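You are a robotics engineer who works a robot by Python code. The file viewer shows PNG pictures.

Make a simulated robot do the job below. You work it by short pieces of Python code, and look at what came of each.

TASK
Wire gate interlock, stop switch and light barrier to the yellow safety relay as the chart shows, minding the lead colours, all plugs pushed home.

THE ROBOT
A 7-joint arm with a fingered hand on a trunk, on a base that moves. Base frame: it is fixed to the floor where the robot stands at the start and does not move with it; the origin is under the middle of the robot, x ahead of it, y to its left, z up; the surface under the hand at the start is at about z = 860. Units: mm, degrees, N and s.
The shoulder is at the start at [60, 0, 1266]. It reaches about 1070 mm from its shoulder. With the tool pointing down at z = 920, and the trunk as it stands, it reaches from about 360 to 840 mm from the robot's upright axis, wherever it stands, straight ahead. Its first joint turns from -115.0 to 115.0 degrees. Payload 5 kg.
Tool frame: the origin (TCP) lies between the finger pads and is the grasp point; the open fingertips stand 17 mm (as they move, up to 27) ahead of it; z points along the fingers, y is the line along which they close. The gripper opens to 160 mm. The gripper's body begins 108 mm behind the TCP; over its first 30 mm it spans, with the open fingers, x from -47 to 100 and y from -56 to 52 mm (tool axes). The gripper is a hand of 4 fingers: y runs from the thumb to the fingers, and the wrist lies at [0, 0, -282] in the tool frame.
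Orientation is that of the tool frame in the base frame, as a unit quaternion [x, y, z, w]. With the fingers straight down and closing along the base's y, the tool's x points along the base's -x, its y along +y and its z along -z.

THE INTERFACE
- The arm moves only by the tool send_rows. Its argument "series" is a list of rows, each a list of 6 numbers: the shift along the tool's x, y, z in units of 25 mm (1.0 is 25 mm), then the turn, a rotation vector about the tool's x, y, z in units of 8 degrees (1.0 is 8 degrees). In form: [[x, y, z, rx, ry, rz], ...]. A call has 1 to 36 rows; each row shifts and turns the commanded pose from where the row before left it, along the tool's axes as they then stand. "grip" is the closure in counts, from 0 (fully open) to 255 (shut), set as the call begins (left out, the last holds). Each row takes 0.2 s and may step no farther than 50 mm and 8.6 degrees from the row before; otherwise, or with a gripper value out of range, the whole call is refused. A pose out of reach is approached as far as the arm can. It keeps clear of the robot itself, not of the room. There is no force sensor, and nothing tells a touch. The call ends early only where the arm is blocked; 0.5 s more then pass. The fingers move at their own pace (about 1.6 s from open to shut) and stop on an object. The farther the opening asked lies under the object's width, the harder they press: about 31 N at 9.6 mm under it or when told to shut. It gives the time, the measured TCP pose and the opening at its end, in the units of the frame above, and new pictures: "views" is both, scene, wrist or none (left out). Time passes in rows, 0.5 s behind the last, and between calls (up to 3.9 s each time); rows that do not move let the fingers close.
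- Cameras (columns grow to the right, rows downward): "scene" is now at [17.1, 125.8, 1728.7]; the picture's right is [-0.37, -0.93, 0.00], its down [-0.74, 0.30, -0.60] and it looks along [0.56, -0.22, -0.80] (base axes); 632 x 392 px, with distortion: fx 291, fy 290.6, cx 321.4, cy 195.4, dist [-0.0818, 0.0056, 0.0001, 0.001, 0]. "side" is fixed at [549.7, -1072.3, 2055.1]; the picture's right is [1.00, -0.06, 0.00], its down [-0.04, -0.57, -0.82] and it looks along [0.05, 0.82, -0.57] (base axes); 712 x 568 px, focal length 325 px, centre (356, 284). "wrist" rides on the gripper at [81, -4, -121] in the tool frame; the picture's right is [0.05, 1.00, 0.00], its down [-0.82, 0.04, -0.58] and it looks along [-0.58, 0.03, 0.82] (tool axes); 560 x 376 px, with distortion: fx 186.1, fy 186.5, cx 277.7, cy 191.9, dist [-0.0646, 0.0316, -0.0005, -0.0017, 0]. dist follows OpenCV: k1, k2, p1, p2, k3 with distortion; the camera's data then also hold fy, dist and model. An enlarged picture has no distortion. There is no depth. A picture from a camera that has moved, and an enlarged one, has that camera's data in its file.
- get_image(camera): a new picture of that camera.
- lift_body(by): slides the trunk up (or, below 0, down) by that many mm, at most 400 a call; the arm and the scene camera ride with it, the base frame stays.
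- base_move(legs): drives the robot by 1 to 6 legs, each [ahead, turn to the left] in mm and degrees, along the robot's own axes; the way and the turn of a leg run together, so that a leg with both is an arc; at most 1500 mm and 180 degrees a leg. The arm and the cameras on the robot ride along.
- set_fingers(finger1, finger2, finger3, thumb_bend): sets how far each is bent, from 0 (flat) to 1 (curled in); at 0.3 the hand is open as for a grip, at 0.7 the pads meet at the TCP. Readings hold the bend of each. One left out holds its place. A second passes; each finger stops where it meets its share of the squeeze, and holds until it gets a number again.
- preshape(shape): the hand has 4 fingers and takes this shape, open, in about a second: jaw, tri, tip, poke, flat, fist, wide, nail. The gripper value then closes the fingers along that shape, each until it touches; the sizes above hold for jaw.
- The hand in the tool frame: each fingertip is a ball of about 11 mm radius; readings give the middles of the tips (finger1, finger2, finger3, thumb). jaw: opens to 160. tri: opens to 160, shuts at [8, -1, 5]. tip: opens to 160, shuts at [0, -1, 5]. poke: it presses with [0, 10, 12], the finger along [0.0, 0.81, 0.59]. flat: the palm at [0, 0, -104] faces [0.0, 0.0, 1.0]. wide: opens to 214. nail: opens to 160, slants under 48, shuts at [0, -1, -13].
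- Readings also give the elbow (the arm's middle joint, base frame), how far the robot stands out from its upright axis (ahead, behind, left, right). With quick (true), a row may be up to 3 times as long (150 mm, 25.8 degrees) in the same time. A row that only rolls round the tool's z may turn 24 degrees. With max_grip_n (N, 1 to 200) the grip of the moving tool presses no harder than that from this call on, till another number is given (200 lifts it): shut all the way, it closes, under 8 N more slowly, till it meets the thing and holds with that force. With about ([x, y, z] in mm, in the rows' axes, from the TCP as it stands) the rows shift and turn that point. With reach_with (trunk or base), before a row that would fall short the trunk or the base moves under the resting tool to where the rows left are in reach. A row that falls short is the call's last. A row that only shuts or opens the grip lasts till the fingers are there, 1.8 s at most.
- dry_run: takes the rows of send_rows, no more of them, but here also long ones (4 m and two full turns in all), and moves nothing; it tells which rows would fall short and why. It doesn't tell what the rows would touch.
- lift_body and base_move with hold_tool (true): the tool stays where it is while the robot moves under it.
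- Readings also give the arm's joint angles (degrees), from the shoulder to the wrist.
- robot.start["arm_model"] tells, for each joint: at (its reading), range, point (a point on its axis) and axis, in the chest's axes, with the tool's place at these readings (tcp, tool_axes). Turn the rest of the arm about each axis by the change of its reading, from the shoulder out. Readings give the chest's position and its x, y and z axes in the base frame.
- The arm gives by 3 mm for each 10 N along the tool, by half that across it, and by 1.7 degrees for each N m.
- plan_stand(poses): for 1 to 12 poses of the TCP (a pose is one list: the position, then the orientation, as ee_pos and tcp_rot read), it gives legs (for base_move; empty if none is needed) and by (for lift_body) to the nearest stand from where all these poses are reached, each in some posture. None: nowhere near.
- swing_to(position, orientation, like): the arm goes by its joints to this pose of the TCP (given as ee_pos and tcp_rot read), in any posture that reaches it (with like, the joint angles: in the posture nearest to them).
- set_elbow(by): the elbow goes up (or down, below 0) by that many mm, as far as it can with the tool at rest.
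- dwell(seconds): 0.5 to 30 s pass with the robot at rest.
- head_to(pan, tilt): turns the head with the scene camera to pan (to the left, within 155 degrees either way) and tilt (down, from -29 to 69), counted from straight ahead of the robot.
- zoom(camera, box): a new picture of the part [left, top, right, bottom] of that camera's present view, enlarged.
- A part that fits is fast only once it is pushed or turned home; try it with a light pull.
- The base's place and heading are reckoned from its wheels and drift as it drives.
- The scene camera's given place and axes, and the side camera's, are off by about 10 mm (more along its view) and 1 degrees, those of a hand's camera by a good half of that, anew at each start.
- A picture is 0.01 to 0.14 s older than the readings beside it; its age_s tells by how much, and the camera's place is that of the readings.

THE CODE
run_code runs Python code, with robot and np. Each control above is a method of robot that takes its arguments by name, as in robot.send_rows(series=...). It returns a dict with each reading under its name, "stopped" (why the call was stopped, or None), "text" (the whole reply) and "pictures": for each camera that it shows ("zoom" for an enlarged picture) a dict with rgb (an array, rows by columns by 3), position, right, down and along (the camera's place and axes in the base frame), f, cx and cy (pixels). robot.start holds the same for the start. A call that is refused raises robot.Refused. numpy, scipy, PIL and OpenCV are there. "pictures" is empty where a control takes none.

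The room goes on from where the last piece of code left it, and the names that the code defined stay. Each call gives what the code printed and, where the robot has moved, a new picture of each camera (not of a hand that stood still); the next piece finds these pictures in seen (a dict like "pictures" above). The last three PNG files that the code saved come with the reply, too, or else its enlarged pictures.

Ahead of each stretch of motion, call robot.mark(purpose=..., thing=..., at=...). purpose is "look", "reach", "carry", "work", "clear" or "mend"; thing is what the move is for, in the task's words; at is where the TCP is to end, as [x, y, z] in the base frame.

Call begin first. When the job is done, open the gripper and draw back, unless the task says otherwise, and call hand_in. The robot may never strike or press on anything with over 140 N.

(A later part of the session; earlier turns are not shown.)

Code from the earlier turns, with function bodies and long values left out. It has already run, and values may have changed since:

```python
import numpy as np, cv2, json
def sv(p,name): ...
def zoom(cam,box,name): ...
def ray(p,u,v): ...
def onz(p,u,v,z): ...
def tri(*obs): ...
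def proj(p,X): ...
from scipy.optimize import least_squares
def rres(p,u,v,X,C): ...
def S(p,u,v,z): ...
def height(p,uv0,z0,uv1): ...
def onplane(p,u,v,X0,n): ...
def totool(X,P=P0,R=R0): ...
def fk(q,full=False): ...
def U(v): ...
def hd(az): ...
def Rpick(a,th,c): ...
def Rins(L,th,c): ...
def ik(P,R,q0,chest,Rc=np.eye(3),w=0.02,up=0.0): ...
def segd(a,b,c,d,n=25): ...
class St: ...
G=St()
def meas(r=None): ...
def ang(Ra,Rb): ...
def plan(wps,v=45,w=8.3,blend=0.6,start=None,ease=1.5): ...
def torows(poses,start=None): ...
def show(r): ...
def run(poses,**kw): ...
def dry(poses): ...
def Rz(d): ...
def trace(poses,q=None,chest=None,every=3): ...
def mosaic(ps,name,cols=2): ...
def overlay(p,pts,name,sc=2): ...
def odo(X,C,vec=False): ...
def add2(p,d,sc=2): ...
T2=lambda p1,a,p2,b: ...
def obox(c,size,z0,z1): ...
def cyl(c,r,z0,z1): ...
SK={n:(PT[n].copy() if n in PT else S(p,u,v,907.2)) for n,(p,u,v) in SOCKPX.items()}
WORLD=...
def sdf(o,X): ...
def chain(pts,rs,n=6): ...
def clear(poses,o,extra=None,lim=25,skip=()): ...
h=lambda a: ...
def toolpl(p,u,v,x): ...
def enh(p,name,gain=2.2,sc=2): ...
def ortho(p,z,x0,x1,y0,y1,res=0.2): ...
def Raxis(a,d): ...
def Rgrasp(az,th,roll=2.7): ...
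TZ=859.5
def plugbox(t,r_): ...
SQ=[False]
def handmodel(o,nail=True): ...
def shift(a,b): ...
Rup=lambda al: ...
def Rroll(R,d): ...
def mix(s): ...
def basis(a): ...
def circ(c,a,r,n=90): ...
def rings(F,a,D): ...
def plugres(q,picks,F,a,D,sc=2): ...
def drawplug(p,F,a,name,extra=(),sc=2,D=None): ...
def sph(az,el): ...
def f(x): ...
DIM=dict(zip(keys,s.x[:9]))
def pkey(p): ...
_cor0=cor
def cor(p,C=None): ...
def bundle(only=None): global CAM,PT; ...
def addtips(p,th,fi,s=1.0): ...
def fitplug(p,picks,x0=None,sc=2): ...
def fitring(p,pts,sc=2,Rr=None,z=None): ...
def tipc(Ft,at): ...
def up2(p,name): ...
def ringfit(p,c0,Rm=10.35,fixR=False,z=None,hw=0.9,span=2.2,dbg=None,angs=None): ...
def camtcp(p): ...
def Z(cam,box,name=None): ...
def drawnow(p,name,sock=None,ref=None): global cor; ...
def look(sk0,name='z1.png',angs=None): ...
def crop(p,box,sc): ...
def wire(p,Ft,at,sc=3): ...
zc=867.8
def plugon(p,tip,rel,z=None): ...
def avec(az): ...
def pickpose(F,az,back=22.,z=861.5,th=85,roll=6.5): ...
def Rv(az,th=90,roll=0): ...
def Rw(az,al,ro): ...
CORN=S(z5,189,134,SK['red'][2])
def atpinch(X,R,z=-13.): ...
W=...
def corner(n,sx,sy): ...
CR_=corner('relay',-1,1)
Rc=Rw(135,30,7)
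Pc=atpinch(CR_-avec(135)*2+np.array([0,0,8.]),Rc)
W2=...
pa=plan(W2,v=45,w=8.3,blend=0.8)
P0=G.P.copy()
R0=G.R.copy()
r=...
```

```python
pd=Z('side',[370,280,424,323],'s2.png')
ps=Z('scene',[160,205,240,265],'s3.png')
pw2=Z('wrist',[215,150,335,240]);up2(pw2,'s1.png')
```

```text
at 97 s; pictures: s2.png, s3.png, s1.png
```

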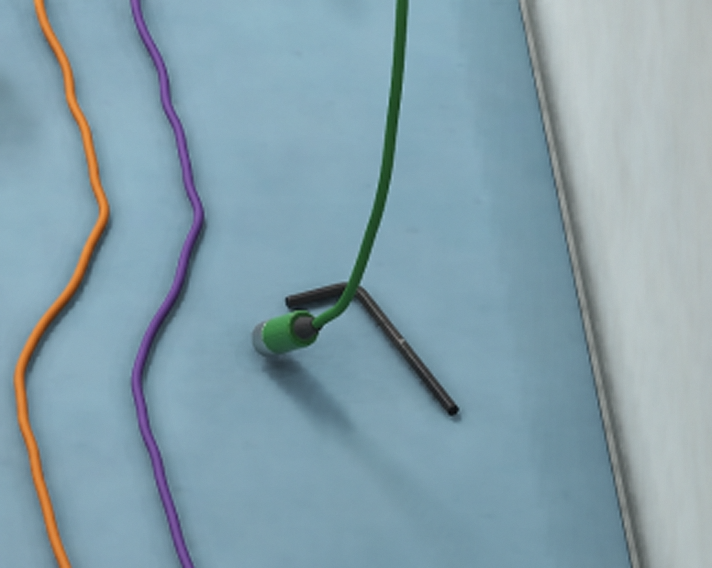

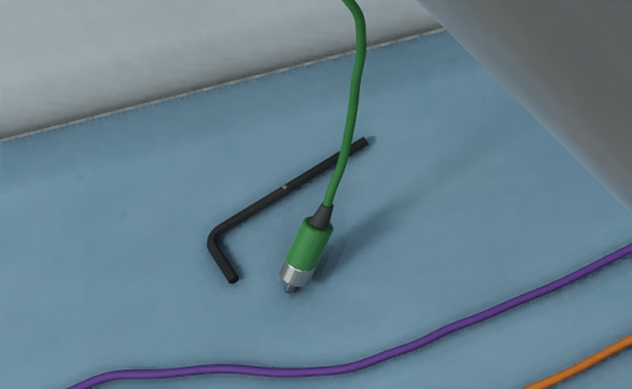

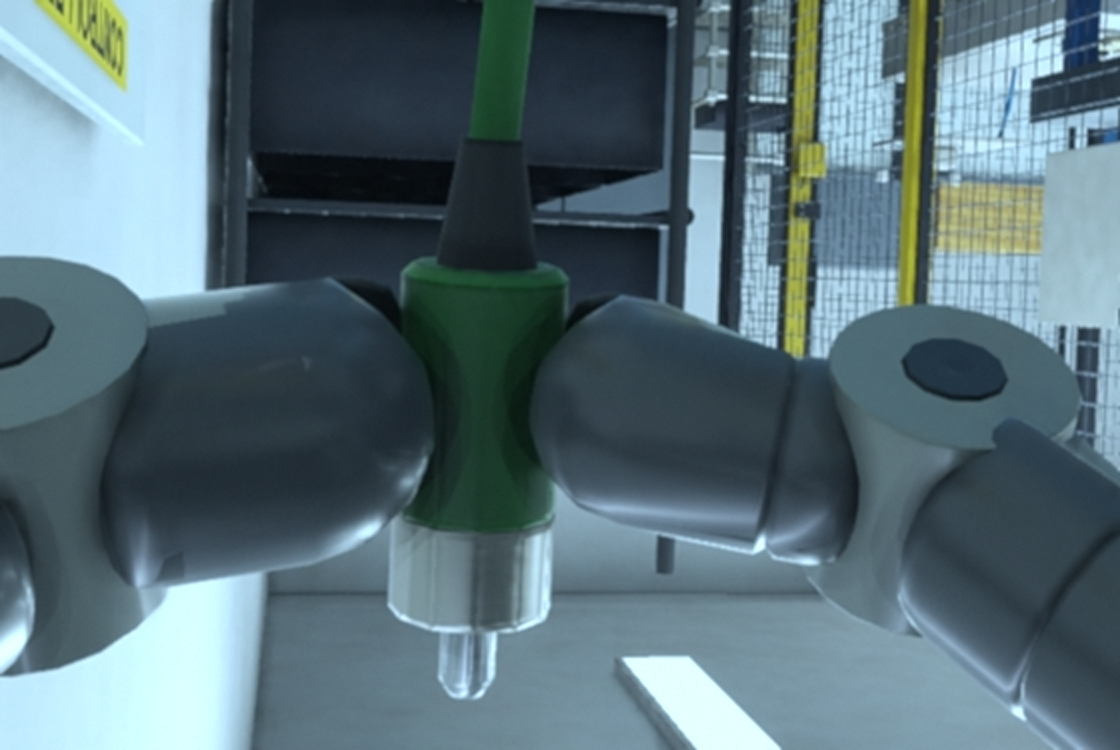

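```python
picks=dict(sil=[(402,285),(401,310),(567,290),(567,315),(390,540),(389,590),(553,510),(551,590)],junc=[(430,526),(475,532),(520,531)],front=[(415,624),(465,632),(512,632)],back=[(420,285),(480,288),(540,290)],rel=[(495,140)],pin=[(466,699)],pinsil=[(439,655),(496,655)])
Ft,at=fitplug(pw2,picks,[-20,-1,-18,-.5,0])
c=np.array([0,-2.8,-12.8]);s=(c-Ft)@at;print('s',s,'d',c-(Ft+at*s))
drawnow(pw2,'s1.png')
print('g1 tip',S(ps,290,292,TZ+2),S(pd,262,355,TZ+2))
print('allen',S(ps,235,281,TZ+3),S(ps,212,240,TZ+3),S(ps,365,141,TZ+3))
print(G.R@at)
```

```text
F tool [-24.7  -2.6 -11.6] axis [-0.912, -0.02, -0.411] theta 114.3 at x=0 [ 0.  -2.  -0.4] rms 0.20
s -21.956340690953535 d [  4.6  -0.7 -10.3]
g1 tip [808.  360.  861.5] [809.7 350.1 861.5]
allen [824.8 385.4 862.5] [854.2 393.8 862.5] [885.3 309.3 862.5]
[0.  0.1 1. ]
at 97 s; pictures: s1.png
```

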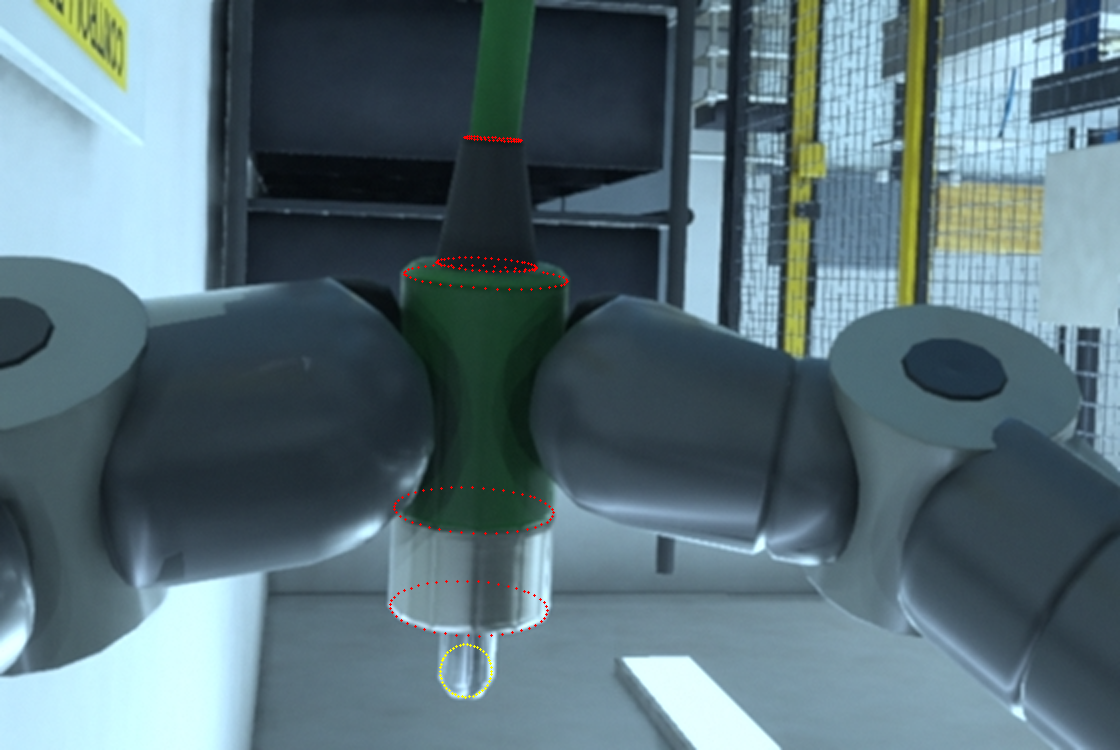

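```python
Rc0=Rw(135,6,7);Xc=CR_-avec(135)*2+np.array([0,0,8.])
W3=[([822,215,1335],W[8][1]),([800,100,1240],Rw(105,-22,6)),([775,-20,1110],Rw(120,-6,7)),([735,-115,1005],Rw(132,4,7)),(atpinch(Xc,Rc0)+np.array([0,0,36.]),Rc0)]
p2=plan(W3,v=46,w=8.3,blend=0.8)
print(len(p2));clear(p2,16,lim=30);q=trace(p2,every=4)
clear([(atpinch(Xc,Rw(135,a,7)),Rw(135,a,7)) for a in (6,14,22,30)],16,lim=25)
```

```text
20
[(('thumb', 'relay'), (29.7, 19))]
0 [ 836.  286. 1391.] [-47.  35. -64.  83.  37. 130. 113.] e0.0 elb [ 473.  150. 1571.] card 444
4 [ 816.  185. 1310.] [-49.  35. -66.  82.  13. 121. 109.] e0.0 elb [ 467.  152. 1574.] card 331
8 [ 805.  128. 1263.] [-62.  34. -66.  87.  -6.  99. 129.] e0.0 elb [ 426.  184. 1578.] card 269
12 [ 784.   22. 1155.] [-60.  35. -66. 105.   1.  73. 122.] e0.0 elb [ 436.  187. 1571.] card 170
16 [ 742.  -97. 1023.] [-38.  47. -61. 113.  26.  66.  77.] e0.0 elb [ 541.  155. 1514.] card 140
19 [ 715. -145.  936.] [-28.  57. -56. 113.  38.  63.  59.] e0.0 elb [ 600.  128. 1455.] card 134
[(('thumb', 'relay'), (2.0, 0)), (('f2', 'relay'), (3.5, 0)), (('f1', 'relay'), (21.9, 3))]
at 97 s; pictures: none, as the robot has not moved
```

```python
robot.mark(purpose='carry',thing='green plug',at=[float(a) for a in W3[-1][0]])
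r=run(p2)
pw2=Z('wrist',[215,150,335,240]);up2(pw2,'s1.png')
pw3=Z('wrist',[160,70,400,250],'s2.png')
pd=Z('side',[330,270,460,410],'s3.png')
```

```text
t 101.2 stopped None P [ 713.4 -144.8  936.8] err [-1.4  0.7  0.4] rot err [0.14, -0.02, -0.21] w 6.5 bend [0.23, 0.73, 0.23, 0.58] 
 tips [[30.1, 100.4, 2.3], [-0.3, 13.1, -11.2], [-29.4, 100.2, 1.5], [0.3, -18.7, -14.1]] q [-22.3, 51.5, -48.0, 113.1, 31.8, 55.9, 67.1] elb [591.3, 94.7, 1488.4] chest [226.2, 0.1, 1265.4]
at 102 s; pictures: scene, wrist, side, s1.png, s2.png, s3.png
```

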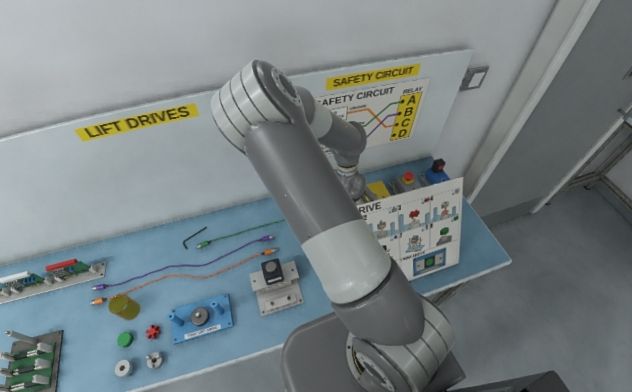

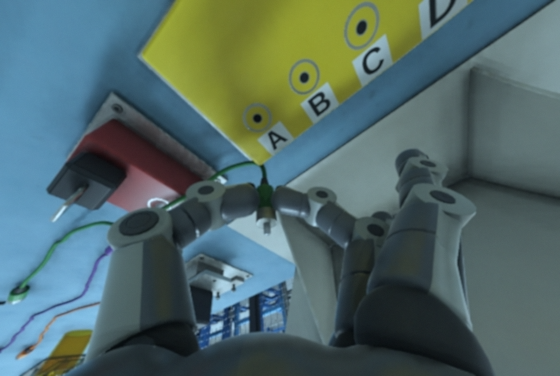

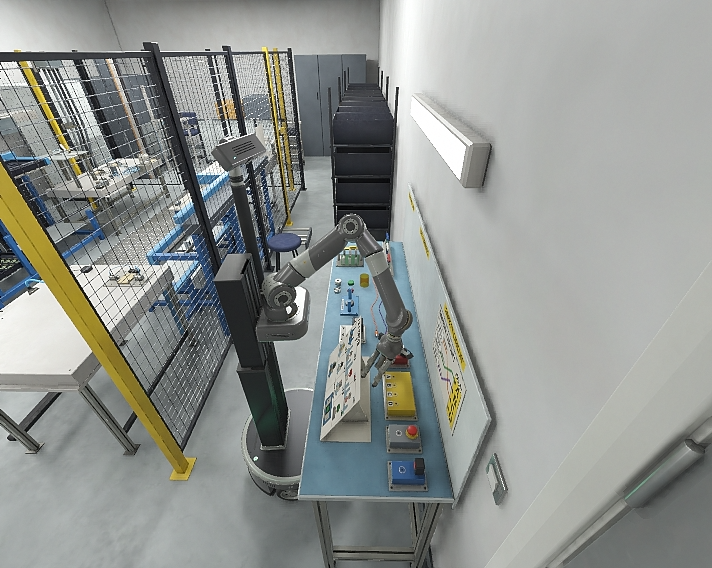

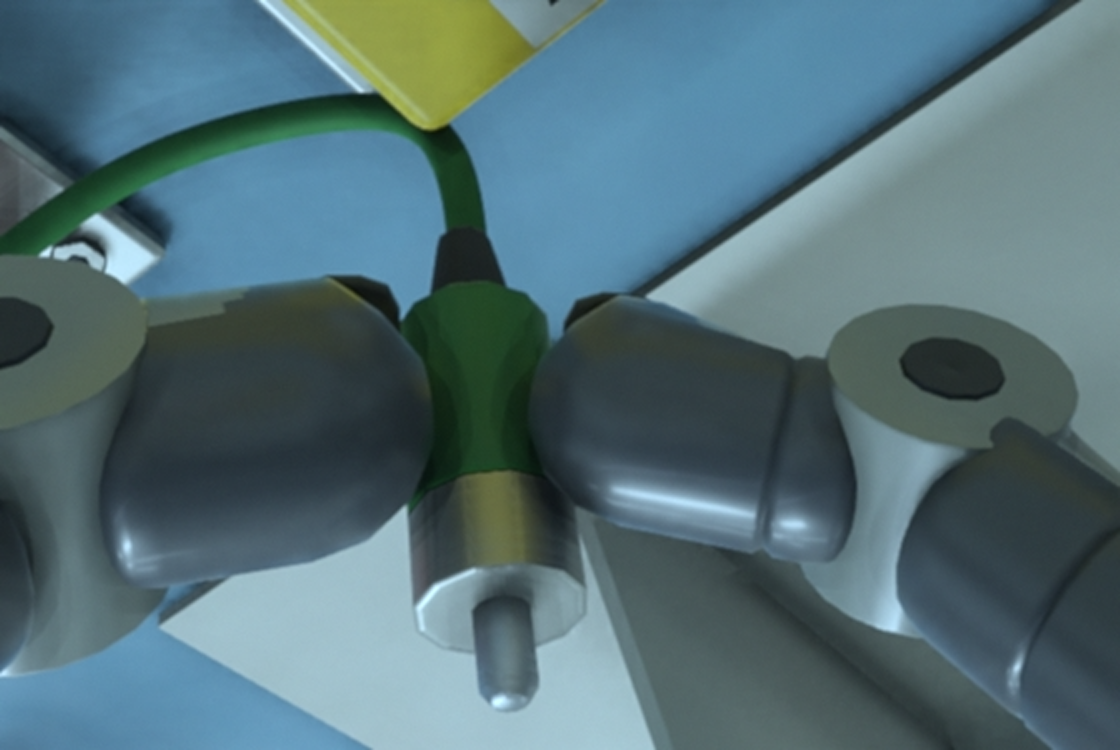

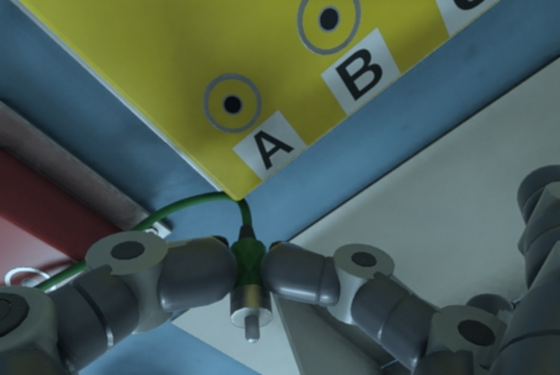

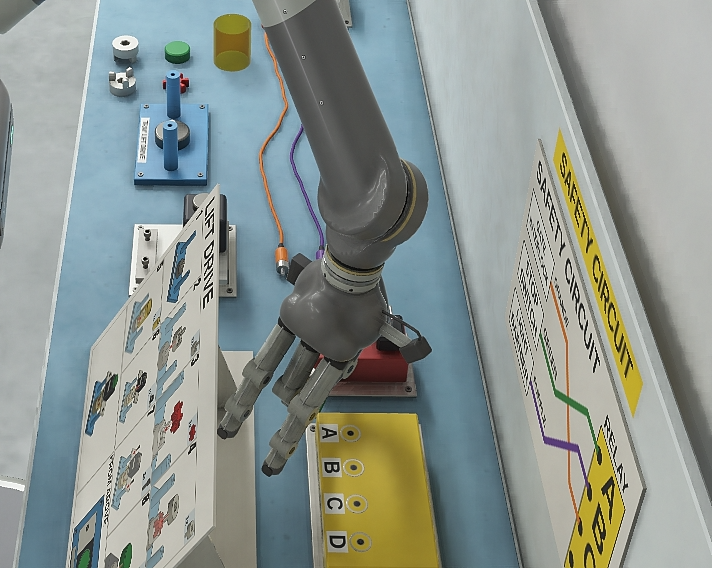

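```python
picks=dict(sil=[(409,530),(412,580),(578,520),(583,570),(404,330),(548,330)],junc=[(440,487),(465,474),(520,473)],front=[(417,600),(450,572),(500,565),(550,569),(583,596),(570,630),(445,647)],back=[(432,294),(470,283),(510,287)],rel=[(462,228)],pin=[(508,712)],pinsil=[(475,640),(535,640)])
Ft,at=fitplug(pw2,picks,[-14,-1,-30,-1.1,0])
c=np.array([0,-2.8,-12.8]);s=(c-Ft)@at;print('s',s,'d',c-(Ft+at*s))
drawnow(pw2,'s1.png')
P,R=pw3['tcp'];print('camtcp',P)
for k in 'AB': print(k,ringfit(pw3,SK[k],Rm=10.0,fixR=True))
q=_cor0(pw2);o,d=ray(q,(428+.5)/2-.5,(130+.5)/2-.5);print('corner',o+d*(905.5-o[2])/d[2])
print(SK)
```

```text
F tool [-14.6   0.7 -22.3] axis [-0.253, 0.107, -0.962] theta 164.1 at x=0 [ 0.  -5.5 33.2] rms 0.19
s -13.227758121044456 d [11.3 -2.1 -3.2]
camtcp [ 713.7 -143.7  936.7]
A (array([ 751.9, -173. ,  906.6]), 10.0, 90, 0.05)
B (array([ 748.7, -216.3,  906.7]), 10.0, 57, 0.047)
corner [ 720.7 -142.9  905.5]
{'red': array([761. , -39.5, 904.6]), 'A': array([ 750.8, -173.3,  905.1]), 'B': array([ 748. , -216.9,  905.1]), 'C': array([ 745.2, -260.5,  905.1]), 'D': array([ 741.5, -304.4,  905. ]), 'grey': array([ 732.3, -427.9,  904.8]), 'blue': array([ 722.8, -557.4,  904.8])}
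at 102 s; pictures: s1.png
```

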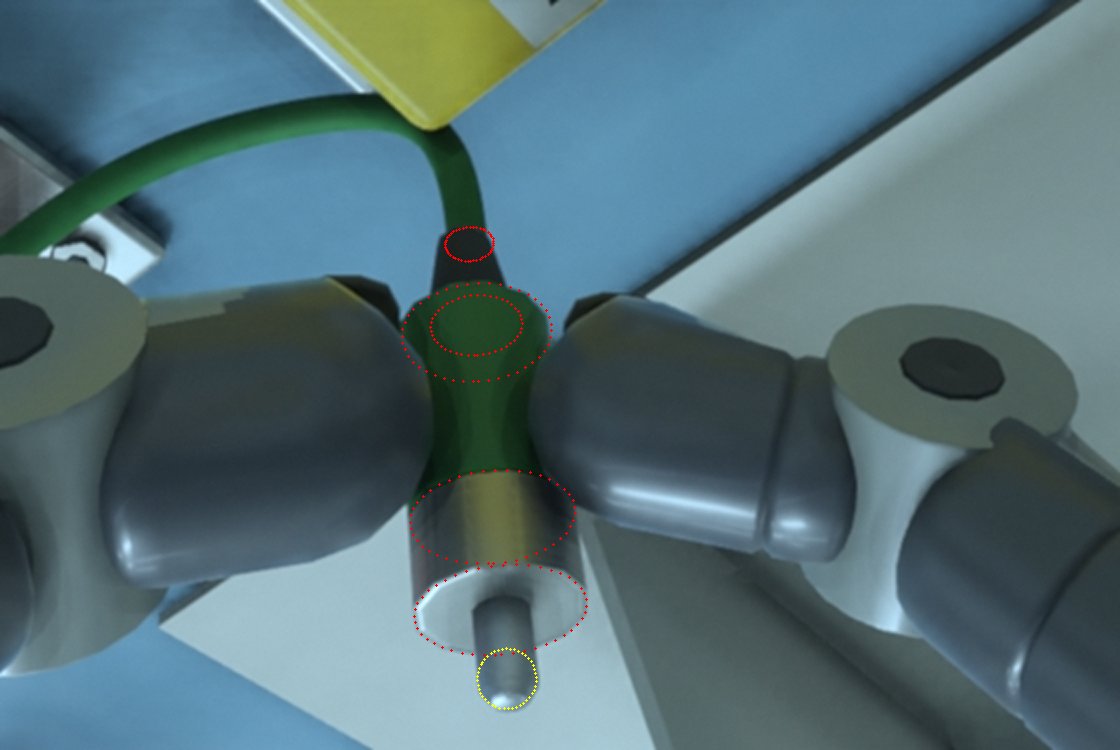

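```python
def XP(X,az,al,ro=6.5):
    R=Rw(az,al,ro);return (atpinch(X,R),R)
W4=[XP([735,-128,953],175,8),XP([765,-122,949],235,10),XP([774,-132,936],265,14),XP([774,-172,928],267,15)]
p3=plan(W4,v=16,w=8.4,blend=0.8,ease=1.2)
print(len(p3));clear(p3,16,lim=25);q=trace(p3,every=4);dry(p3)
```

```text
19
[(('thumb', 'relay'), (8.2, 18)), (('f2', 'relay'), (10.7, 18))]
0 [ 716. -144.  937.] [-22.  52. -48. 113.  31.  56.  65.] e0.0 elb [ 593.   95. 1485.] card 136
4 [ 731. -132.  940.] [-25.  51. -46. 112.  27.  52.  41.] e0.0 elb [ 585.  108. 1490.] card 147
8 [ 749. -128.  938.] [-27.  50. -44. 113.  25.  44.  16.] e0.0 elb [ 578.  116. 1495.] card 153
12 [ 766. -127.  935.] [-27.  48. -42. 115.  28.  35. -12.] e0.0 elb [ 572.  116. 1502.] card 152
16 [ 776. -154.  920.] [-23.  48. -39. 117.  36.  24. -44.] e0.0 elb [ 581.   98. 1500.] card 142
18 [ 776. -175.  916.] [-20.  49. -39. 116.  38.  23. -49.] e0.0 elb [ 588.   85. 1495.] card 142
19 every row is in reach
fingertips at the last pose, as now bent (base frame): [[883.0, -153.0, 922.0], [786.0, -174.0, 928.0], [878.0, -210.0, 937.0], [755.0, -172.0, 926.0]]
at 102 s; pictures: scene, wrist, side
```

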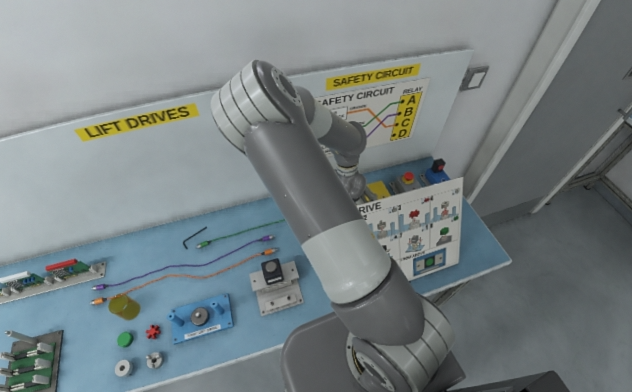

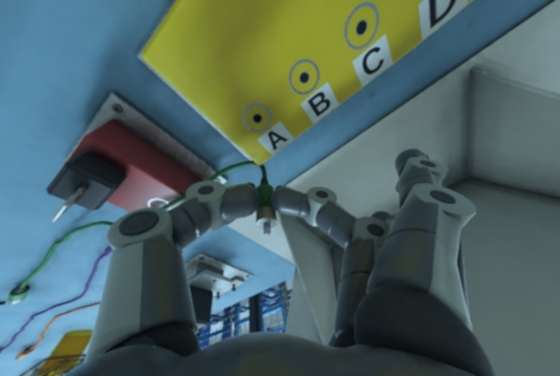

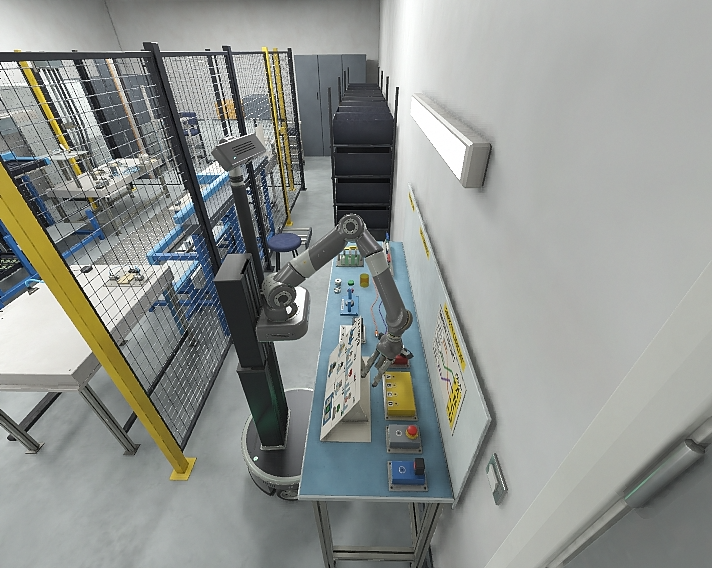

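```python
W4=[XP([735,-128,953],175,8),XP([767,-122,949],235,10),XP([777,-132,936],265,14),XP([777,-172,928],267,15)]
p3=plan(W4,v=16,w=8.4,blend=0.8,ease=1.2)
robot.mark(purpose='mend',thing='green plug',at=[float(a) for a in W4[-1][0]])
r=run(p3)
pw2=Z('wrist',[215,150,335,240]);up2(pw2,'s1.png')
pd=Z('side',[350,320,450,400],'s3.png')
```

```text
t 105.9 stopped None P [ 777.4 -176.1  915.5] err [-1.8 -0.6 -0.1] rot err [0.1, -0.03, 0.02] w 0.1 bend [0.23, 0.76, 0.22, 0.85] 
 tips [[30.1, 100.4, 2.3], [0.0, 6.3, -11.9], [-29.4, 100.2, 1.5], [-0.5, -12.3, -14.0]] q [-5.9, 43.6, -21.4, 115.6, -2.6, 17.1, -10.9] elb [577.6, 15.1, 1519.9] chest [226.4, -0.0, 1265.4]
at 107 s; pictures: scene, wrist, side, s1.png, s3.png
```

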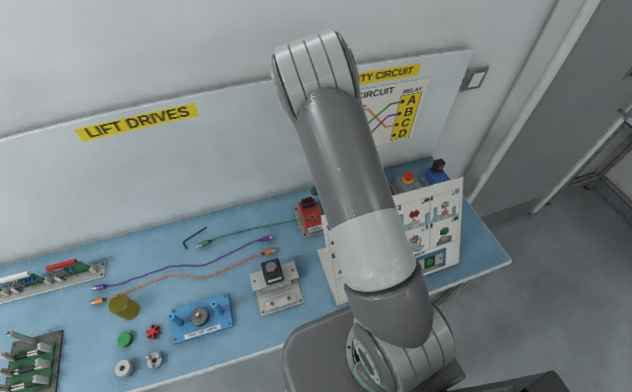

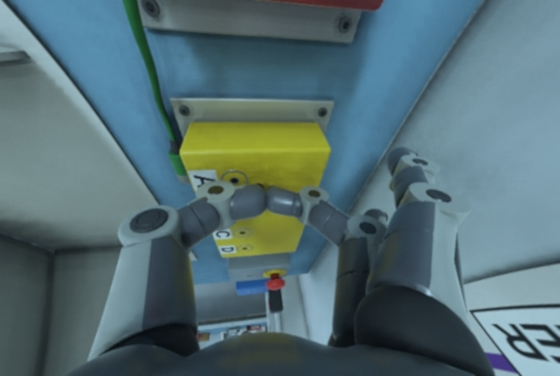

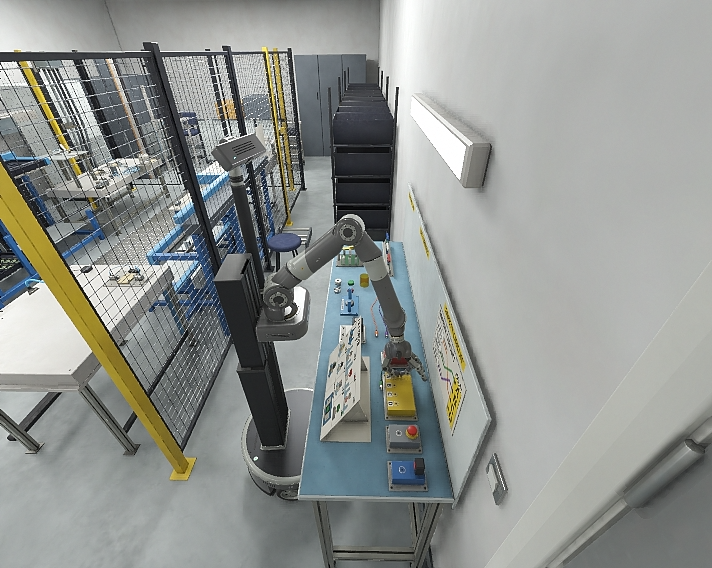

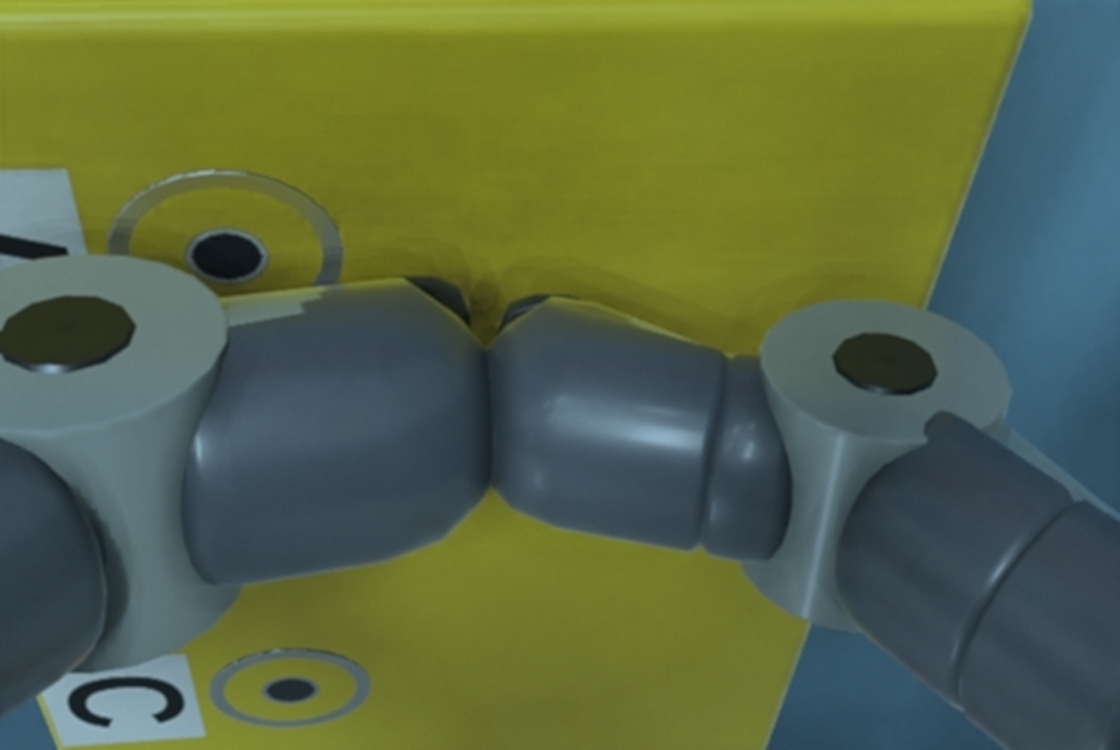

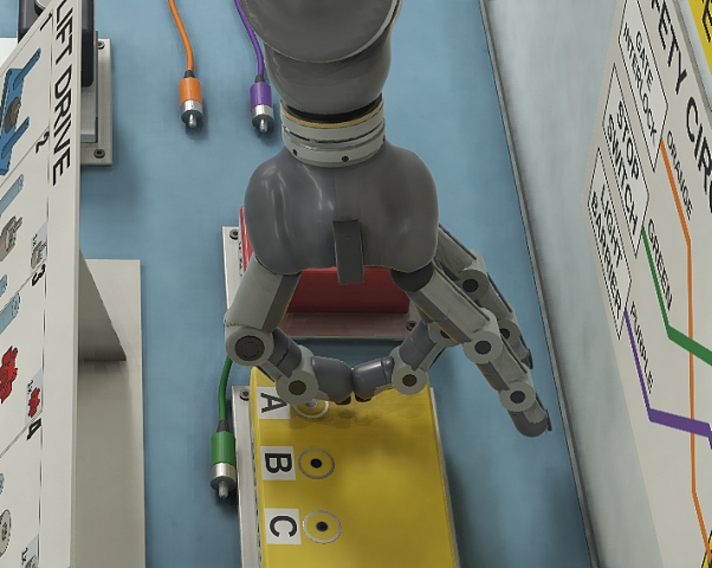

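```python
ps=Z('scene',[170,215,240,265],'s1.png')
pd=Z('side',[368,285,422,328],'s2.png')
ps2=Z('scene',[170,180,350,290],'s3.png')
```

```text
at 107 s; pictures: s1.png, s2.png, s3.png
```

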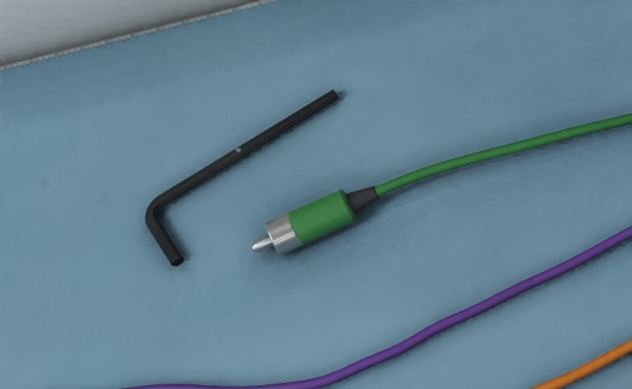

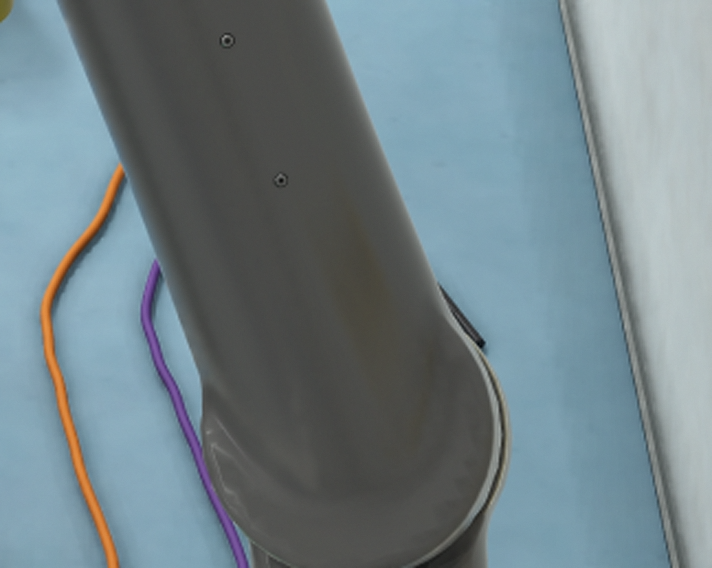

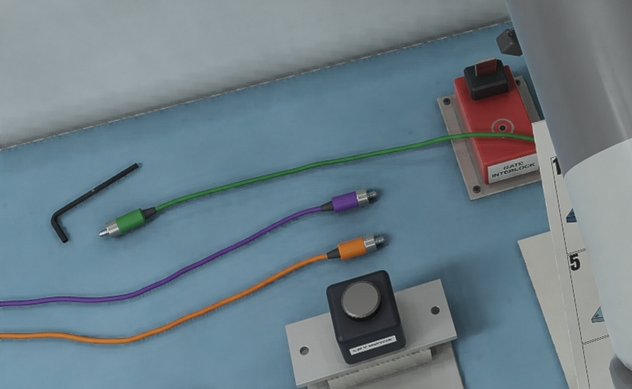

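```python
Fg,azg=plugon(ps,(251,247),(376,192))
for nm,pts in [('purple',[(0,302),(100,302),(150,287),(200,260),(260,233),(320,208)]),('orange',[(0,335),(100,341),(150,332),(200,312),(260,286),(325,258)]),('green',[(160,206),(240,180),(330,163),(400,149),(460,137),(500,136)])]:
    print(nm,[S(ps2,u,v,TZ+2).round(0)[:2].tolist() for u,v in pts])
Pn,Rn=pickpose(Fg,azg,back=23,z=860,th=87,roll=7.5);print(Pn)
SQ[0]=False;clear([(Pn,Rn)],28,lim=30);SQ[0]=True;clear([(Pn,Rn)],16,lim=30)
for x in(30,-30):print((Pn+Rn@np.array([x,102,1.])).round(1),(Pn+Rn@np.array([x,124,-14.])).round(1))
print(WORLD['allen'])
```

```text
face [818.1 345.4 867.8] az 96.8 len 55.0
purple [[785.0, 449.0], [750.0, 364.0], [748.0, 319.0], [757.0, 271.0], [764.0, 212.0], [768.0, 151.0]]
orange [[752.0, 452.0], [712.0, 369.0], [704.0, 326.0], [705.0, 281.0], [710.0, 224.0], [714.0, 161.0]]
green [[830.0, 296.0], [829.0, 217.0], [814.0, 128.0], [803.0, 58.0], [793.0, -4.0], [779.0, -43.0]]
[818.8 322.7 860. ]
[(('thumb', 'allen'), (-7.6, 0)), (('thumb', 'table'), (-2.0, 0)), (('f2', 'table'), (2.4, 0)), (('f2', 'allen'), (17.2, 0)), (('f1', 'table'), (17.5, 0)), (('f3', 'table'), (20.6, 0))]
[(('thumb', 'allen'), (-6.8, 0)), (('thumb', 'table'), (-1.2, 0)), (('f1', 'table'), (0.5, 0)), (('f2', 'table'), (1.6, 0)), (('f3', 'table'), (3.6, 0)), (('f2', 'allen'), (11.5, 0))]
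[721.6 280.9 870.8] [702.  277.8 888.5]
[714.9 340.5 873.9] [695.3 337.3 891.6]
('box', array([858. , 352. , 863.5]), array([33. , 43. ,  2.5]), array([[ 1. ,  0.1,  0. ],
       [-0.1,  1. , -0. ],
       [-0. ,  0. ,  1. ]]))
at 107 s; pictures: none, as the robot has not moved
```

```python
WORLD['allen']=('box',np.array([870,351.5,862.]),np.array([45,3,2.5]),Rz(110))
SQ[0]=False
W5=[XP([777,-165,975],255,12),XP([790,-40,1030],205,5),XP([805,150,1010],150,3),(Pn+np.array([-3,-25,65.]),Rw(108,3,7.5)),(Pn+np.array([0,0,25.]),Rn)]
p4=plan(W5,v=45,w=8.4,blend=0.8)
print(len(p4));clear(p4,28,lim=25);q=trace(p4,every=4);dry(p4)
```

```text
22
[(('f1', 'wall'), (5.6, 2)), (('f3', 'wall'), (11.9, 0)), (('f1', 'chart'), (16.8, 4)), (('thumb', 'relay'), (18.0, 0)), (('f2', 'relay'), (21.9, 0)), (('cam', 'wall'), (22.0, 12)), (('thumb', 'table'), (23.0, 21)), (('thumb', 'allen'), (24.7, 21))]
0 [ 779. -174.  926.] [ -6.  42. -22. 115.  -3.  20.  -9.] e0.0 elb [ 573.   18. 1527.] card 149
4 [ 784. -110.  988.] [-12.  35. -23. 112.  -7.  38.  21.] e0.0 elb [ 538.   40. 1559.] card 169
8 [ 792.  -19. 1014.] [-19.  34. -20. 109.  -8.  49.  57.] e0.0 elb [ 523.   66. 1567.] card 177
12 [ 800.   96. 1003.] [-26.  38. -16. 102.  -7.  56.  97.] e0.0 elb [ 532.  106. 1547.] card 223
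16 [809. 212. 966.] [-31.  47. -13.  91.  -3.  60. 135.] e0.0 elb [ 554.  151. 1504.] card 308
20 [818. 316. 895.] [-35.  59. -10.  78.   2.  59. 171.] e0.0 elb [ 579.  195. 1431.] card 347
21 [819. 323. 885.] [-37.  61. -13.  77.   6.  59. 172.] e0.0 elb [ 576.  207. 1421.] card 348
22 every row is in reach
fingertips at the last pose, as now bent (base frame): [[722.0, 280.0, 894.0], [813.0, 320.0, 897.0], [716.0, 340.0, 897.0], [832.0, 322.0, 897.0]]
at 107 s; pictures: scene, wrist, side
```

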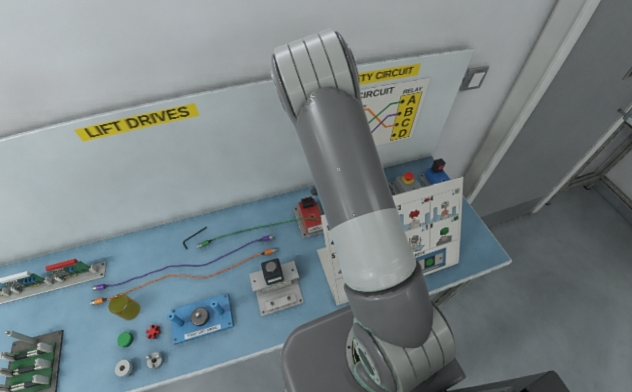

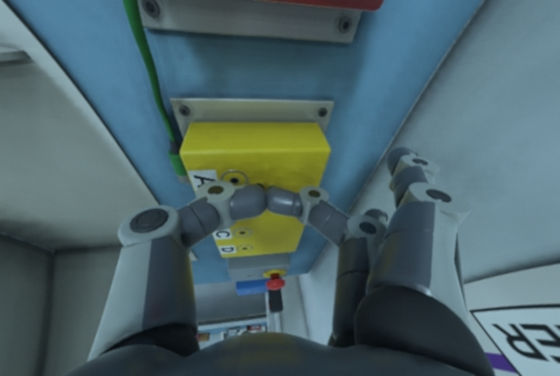

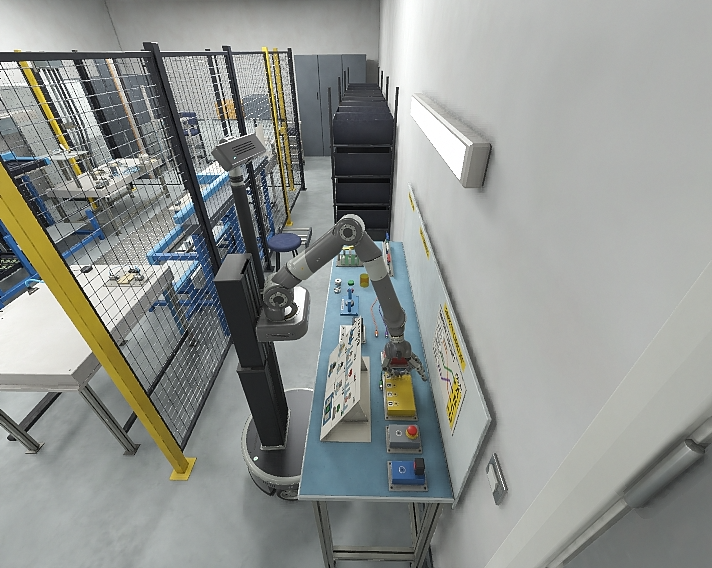

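```python
W5[0]=XP([760,-165,975],252,12);W5[1]=XP([778,-40,1030],205,5);W5[2]=XP([798,150,1010],150,3)
p4=plan(W5,v=45,w=8.4,blend=0.8);clear(p4,28,lim=18)
robot.mark(purpose='reach',thing='green plug',at=[float(a) for a in Pn])
r=run(p4,grip=211,max_grip_n=200)
pw2=Z('wrist',[215,130,335,220]);up2(pw2,'s1.png')
```

```text
[(('f1', 'wall'), (10.9, 0)), (('f3', 'wall'), (15.0, 0)), (('thumb', 'relay'), (16.1, 0))]
t 111.7 stopped None P [816.8 322.4 884.1] err [-2.  -0.3 -0.9] rot err [0.19, 0.3, -0.14] w 27.9 bend [0.02, 0.68, 0.02, 0.53] 
 tips [[30.7, 124.8, -13.7], [0.1, 24.0, -12.5], [-30.3, 123.0, -14.9], [0.2, -27.4, -13.8]] q [-58.4, 73.4, -51.1, 77.4, 40.7, 78.7, 145.6] elb [510.2, 302.3, 1354.1] chest [226.3, 0.3, 1265.5]
at 112 s; pictures: scene, wrist, side, s1.png
```

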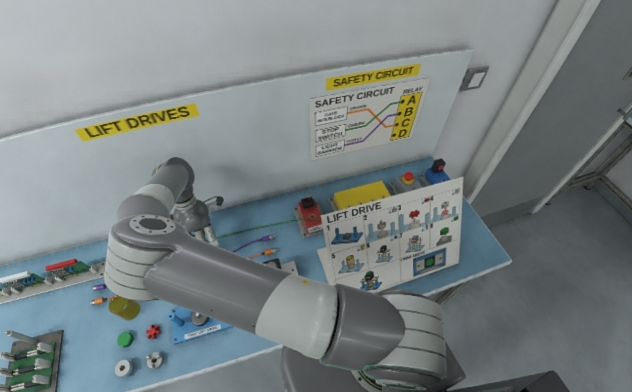

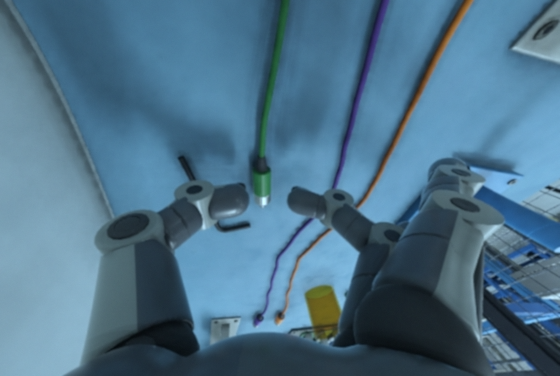

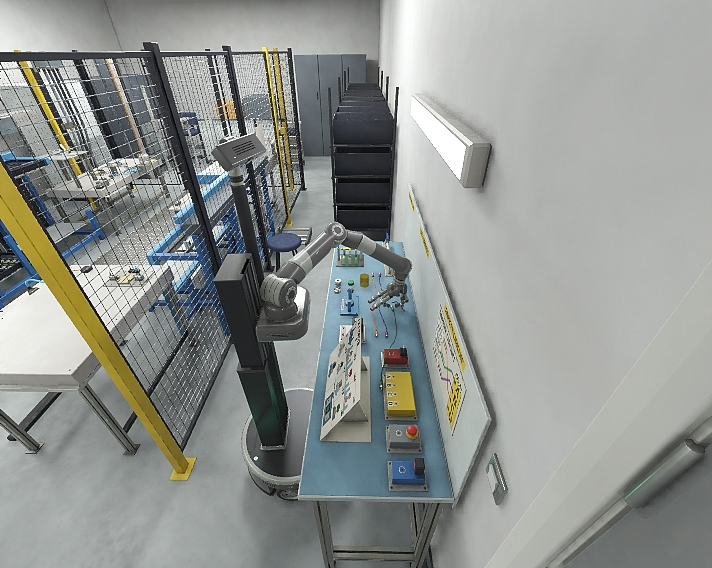

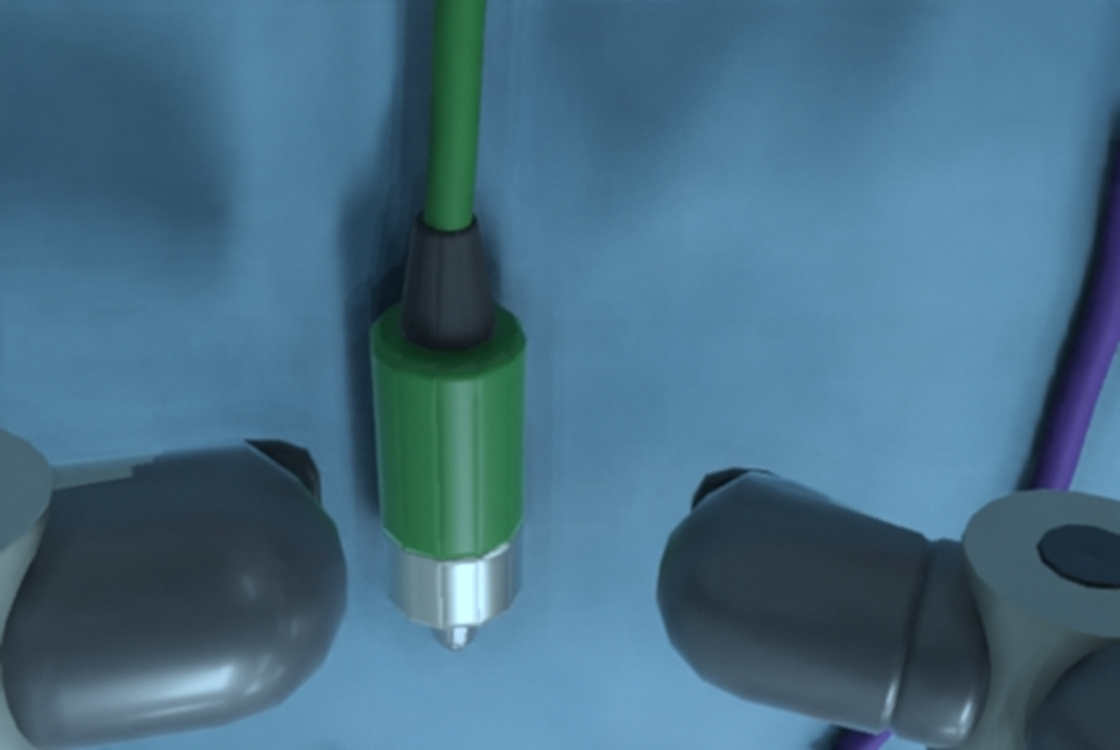

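```python
def fitlying(p,picks,F0,az0,sc=2,free=True):
    q=_cor0(p)
    def un(x): return np.array([x[0],x[1],x[3] if free else zc]),avec(x[2])
    s=least_squares(lambda x:plugres(q,picks,*un(x),DIM,sc),[F0[0],F0[1],az0,zc],loss='soft_l1',f_scale=.2)
    F,a=un(s.x);print('face',F,'az %.1f'%s.x[2],'rms %.2f'%np.sqrt(np.mean(s.fun**2)));return F,s.x[2]
picks=dict(sil=[(371,350),(376,450),(382,520),(526,350),(524,450),(521,560)],junc=[(410,550),(460,559),(490,553)],front=[(410,616),(455,627),(490,619)],back=[(395,368),(450,378),(500,365)],rel=[(447,232)],pin=[(455,651)])
print(pw2['tcp'][0])
F1,az1=fitlying(pw2,picks,Fg,azg);F2,az2=fitlying(pw2,picks,Fg,azg,free=False)
CFL=corner('redbox',-1,1);print(CFL)
SQ[0]=True
for az in (128,135,140):
  for al,ro in((3,7),(25,7),(30,7),(30,12)):
    R=Rw(az,al,ro);print(az,al,ro,end=' ');clear([(atpinch(CFL+avec(-45)*3-avec(az)*2+[0,0,8],R),R)],16,lim=15)
for az in (-50,-45,-40):
  for al,ro in((3,7),(30,7)):
    R=Rw(az,al,ro);print(az,al,ro,end=' ');clear([(atpinch(CFL+avec(-45)*5+[0,0,8],R),R)],16,lim=20)
```

```text
[816.9 323.  883.3]
face [817.2 348.1 865.2] az 98.0 rms 0.16
face [817.7 346.1 867.8] az 97.9 rms 0.29
[726.8  -7.4 904.6]
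128 3 7 [(('thumb', 'redbox'), (-1.6, 0)), (('f2', 'redbox'), (2.3, 0)), (('f3', 'rib-75_'), (9.2, 0)), (('f1', 'rib-75_'), (14.3, 0))]
128 25 7 [(('thumb', 'redbox'), (-0.8, 0)), (('f1', 'rib-75_'), (3.3, 0)), (('f2', 'redbox'), (3.9, 0)), (('f3', 'rib-75_'), (10.9, 0))]
128 30 7 [(('thumb', 'redbox'), (-0.9, 0)), (('f1', 'rib-75_'), (0.7, 0)), (('f2', 'redbox'), (3.9, 0)), (('f3', 'rib-75_'), (10.7, 0))]
128 30 12 [(('thumb', 'redbox'), (-1.9, 0)), (('f2', 'redbox'), (5.0, 0)), (('f1', 'rib-75_'), (5.2, 0)), (('f3', 'rib-75_'), (13.3, 0)), (('palm', 'key'), (14.5, 0))]
135 3 7 [(('f3', 'rib-75_'), (-2.4, 0)), (('thumb', 'redbox'), (-0.3, 0)), (('f2', 'redbox'), (0.7, 0))]
135 25 7 [(('f3', 'rib-75_'), (0.0, 0)), (('thumb', 'redbox'), (0.8, 0)), (('f2', 'redbox'), (2.6, 0))]
135 30 7 [(('f3', 'rib-75_'), (-0.1, 0)), (('thumb', 'redbox'), (0.7, 0)), (('f2', 'redbox'), (2.6, 0)), (('f1', 'rib-75_'), (13.6, 0))]
135 30 12 [(('thumb', 'redbox'), (-0.2, 0)), (('f3', 'rib-75_'), (2.6, 0)), (('f2', 'redbox'), (3.8, 0)), (('palm', 'key'), (13.5, 0))]
140 3 7 [(('f3', 'rib-75_'), (-10.1, 0)), (('f2', 'redbox'), (-0.4, 0)), (('thumb', 'redbox'), (0.5, 0))]
140 25 7 [(('f3', 'rib-75_'), (-7.7, 0)), (('f2', 'redbox'), (1.7, 0)), (('thumb', 'redbox'), (1.8, 0))]
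140 30 7 [(('f3', 'rib-75_'), (-7.5, 0)), (('f2', 'redbox'), (1.7, 0)), (('thumb', 'redbox'), (1.8, 0))]
140 30 12 [(('f3', 'rib-75_'), (-4.1, 0)), (('thumb', 'redbox'), (0.9, 0)), (('f2', 'redbox'), (3.0, 0)), (('wrist', 'wall'), (11.5, 0)), (('palm', 'key'), (13.1, 0))]
-50 3 7 [(('thumb', 'redbox'), (-1.8, 0)), (('f2', 'redbox'), (0.6, 0))]
-50 30 7 [(('thumb', 'redbox'), (-2.7, 0)), (('f2', 'redbox'), (0.0, 0)), (('cam', 'motor'), (6.3, 0))]
-45 3 7 [(('thumb', 'redbox'), (-2.7, 0)), (('f2', 'redbox'), (1.7, 0))]
-45 30 7 [(('thumb', 'redbox'), (-2.7, 0)), (('f2', 'redbox'), (0.0, 0)), (('cam', 'motor'), (13.1, 0))]
-40 3 7 [(('thumb', 'redbox'), (-3.5, 0)), (('f2', 'redbox'), (2.7, 0))]
-40 30 7 [(('thumb', 'redbox'), (-2.7, 0)), (('f2', 'redbox'), (0.4, 0)), (('wrist', 'card'), (13.4, 0))]
at 112 s; pictures: none, as the robot has not moved
```

```python
Pn,Rn=pickpose(np.array([817.5,347.,867.5]),98,back=23,z=856.5,th=87,roll=7.5);Pn[0]+=1
pd_=plan([(Pn+[0,0,12.],Rn),(Pn,Rn)],v=9,blend=0.3,ease=1)
r=run(pd_)
robot.mark(purpose='carry',thing='green plug',at=[float(a) for a in Pn+[0,0,14]])
r=run([(Pn,Rn)]*7,grip=255,max_grip_n=5)
pa_=Z('wrist',[225,150,315,230],'s1.png');print(pa_['tcp'][0])
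r=run([(Pn,Rn)]*3,grip=255,max_grip_n=20)
pb_=Z('wrist',[225,150,315,230],'s2.png');print(pb_['tcp'][0])
r=run([(Pn+[0,0,z],Rn) for z in (6,13)])
pc_=Z('wrist',[225,150,315,230],'s3.png');print(pc_['tcp'][0])
```

```text
t 113.2 stopped None P [819.4 323.4 859. ] err [-0.2 -1.   2.5] rot err [0.17, -0.54, 0.06] w 28.5 bend [0.02, 0.68, 0.02, 0.54] 
 tips [[30.7, 124.8, -13.7], [0.1, 24.0, -12.5], [-30.3, 123.0, -14.9], [0.0, -24.8, -15.8]] q [-57.8, 75.8, -50.1, 75.9, 42.6, 76.2, 145.4] elb [515.2, 302.9, 1338.1] chest [225.8, -0.3, 1265.7]
t 115.5 stopped None P [819.4 323.4 858.7] err [-0.2 -1.   2.2] rot err [0.06, -0.15, -0.01] w 12.0 bend [0.21, 0.73, 0.23, 0.56] 
 tips [[29.9, 102.3, 1.4], [0.2, 14.5, -12.6], [-30.3, 100.1, 2.0], [0.4, -20.5, -16.4]] q [-57.7, 75.9, -50.1, 75.6, 42.3, 76.6, 145.4] elb [513.8, 306.4, 1336.6] chest [225.9, -0.1, 1265.6]
[819.  324.5 858.1]
t 116.4 stopped None P [819.  323.4 858.7] err [-0.6 -1.   2.2] rot err [-0.03, -0.07, -0.0] w 9.9 bend [0.23, 0.74, 0.25, 0.57] 
 tips [[30.6, 99.3, 2.3], [0.9, 13.4, -11.8], [-30.2, 96.1, 2.5], [-0.6, -18.2, -16.6]] q [-57.6, 76.0, -50.1, 75.4, 42.0, 76.9, 145.5] elb [516.5, 305.6, 1335.6] chest [225.9, -0.0, 1265.6]
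[818.5 322.8 857.3]
t 117.2 stopped None P [818.4 322.2 868.5] err [-1.2 -2.2 -1. ] rot err [-0.03, -0.07, -0.0] w 8.4 bend [0.26, 0.74, 0.27, 0.57] 
 tips [[29.8, 95.2, 4.2], [0.9, 13.4, -11.8], [-29.6, 94.9, 4.8], [0.2, -19.2, -14.7]] q [-58.0, 74.8, -50.3, 76.4, 41.3, 77.4, 145.2] elb [512.8, 305.8, 1339.1] chest [226.5, 0.3, 1265.5]
[817. 323. 868.]
at 117 s; pictures: scene, wrist, side, s1.png, s2.png, s3.png
```

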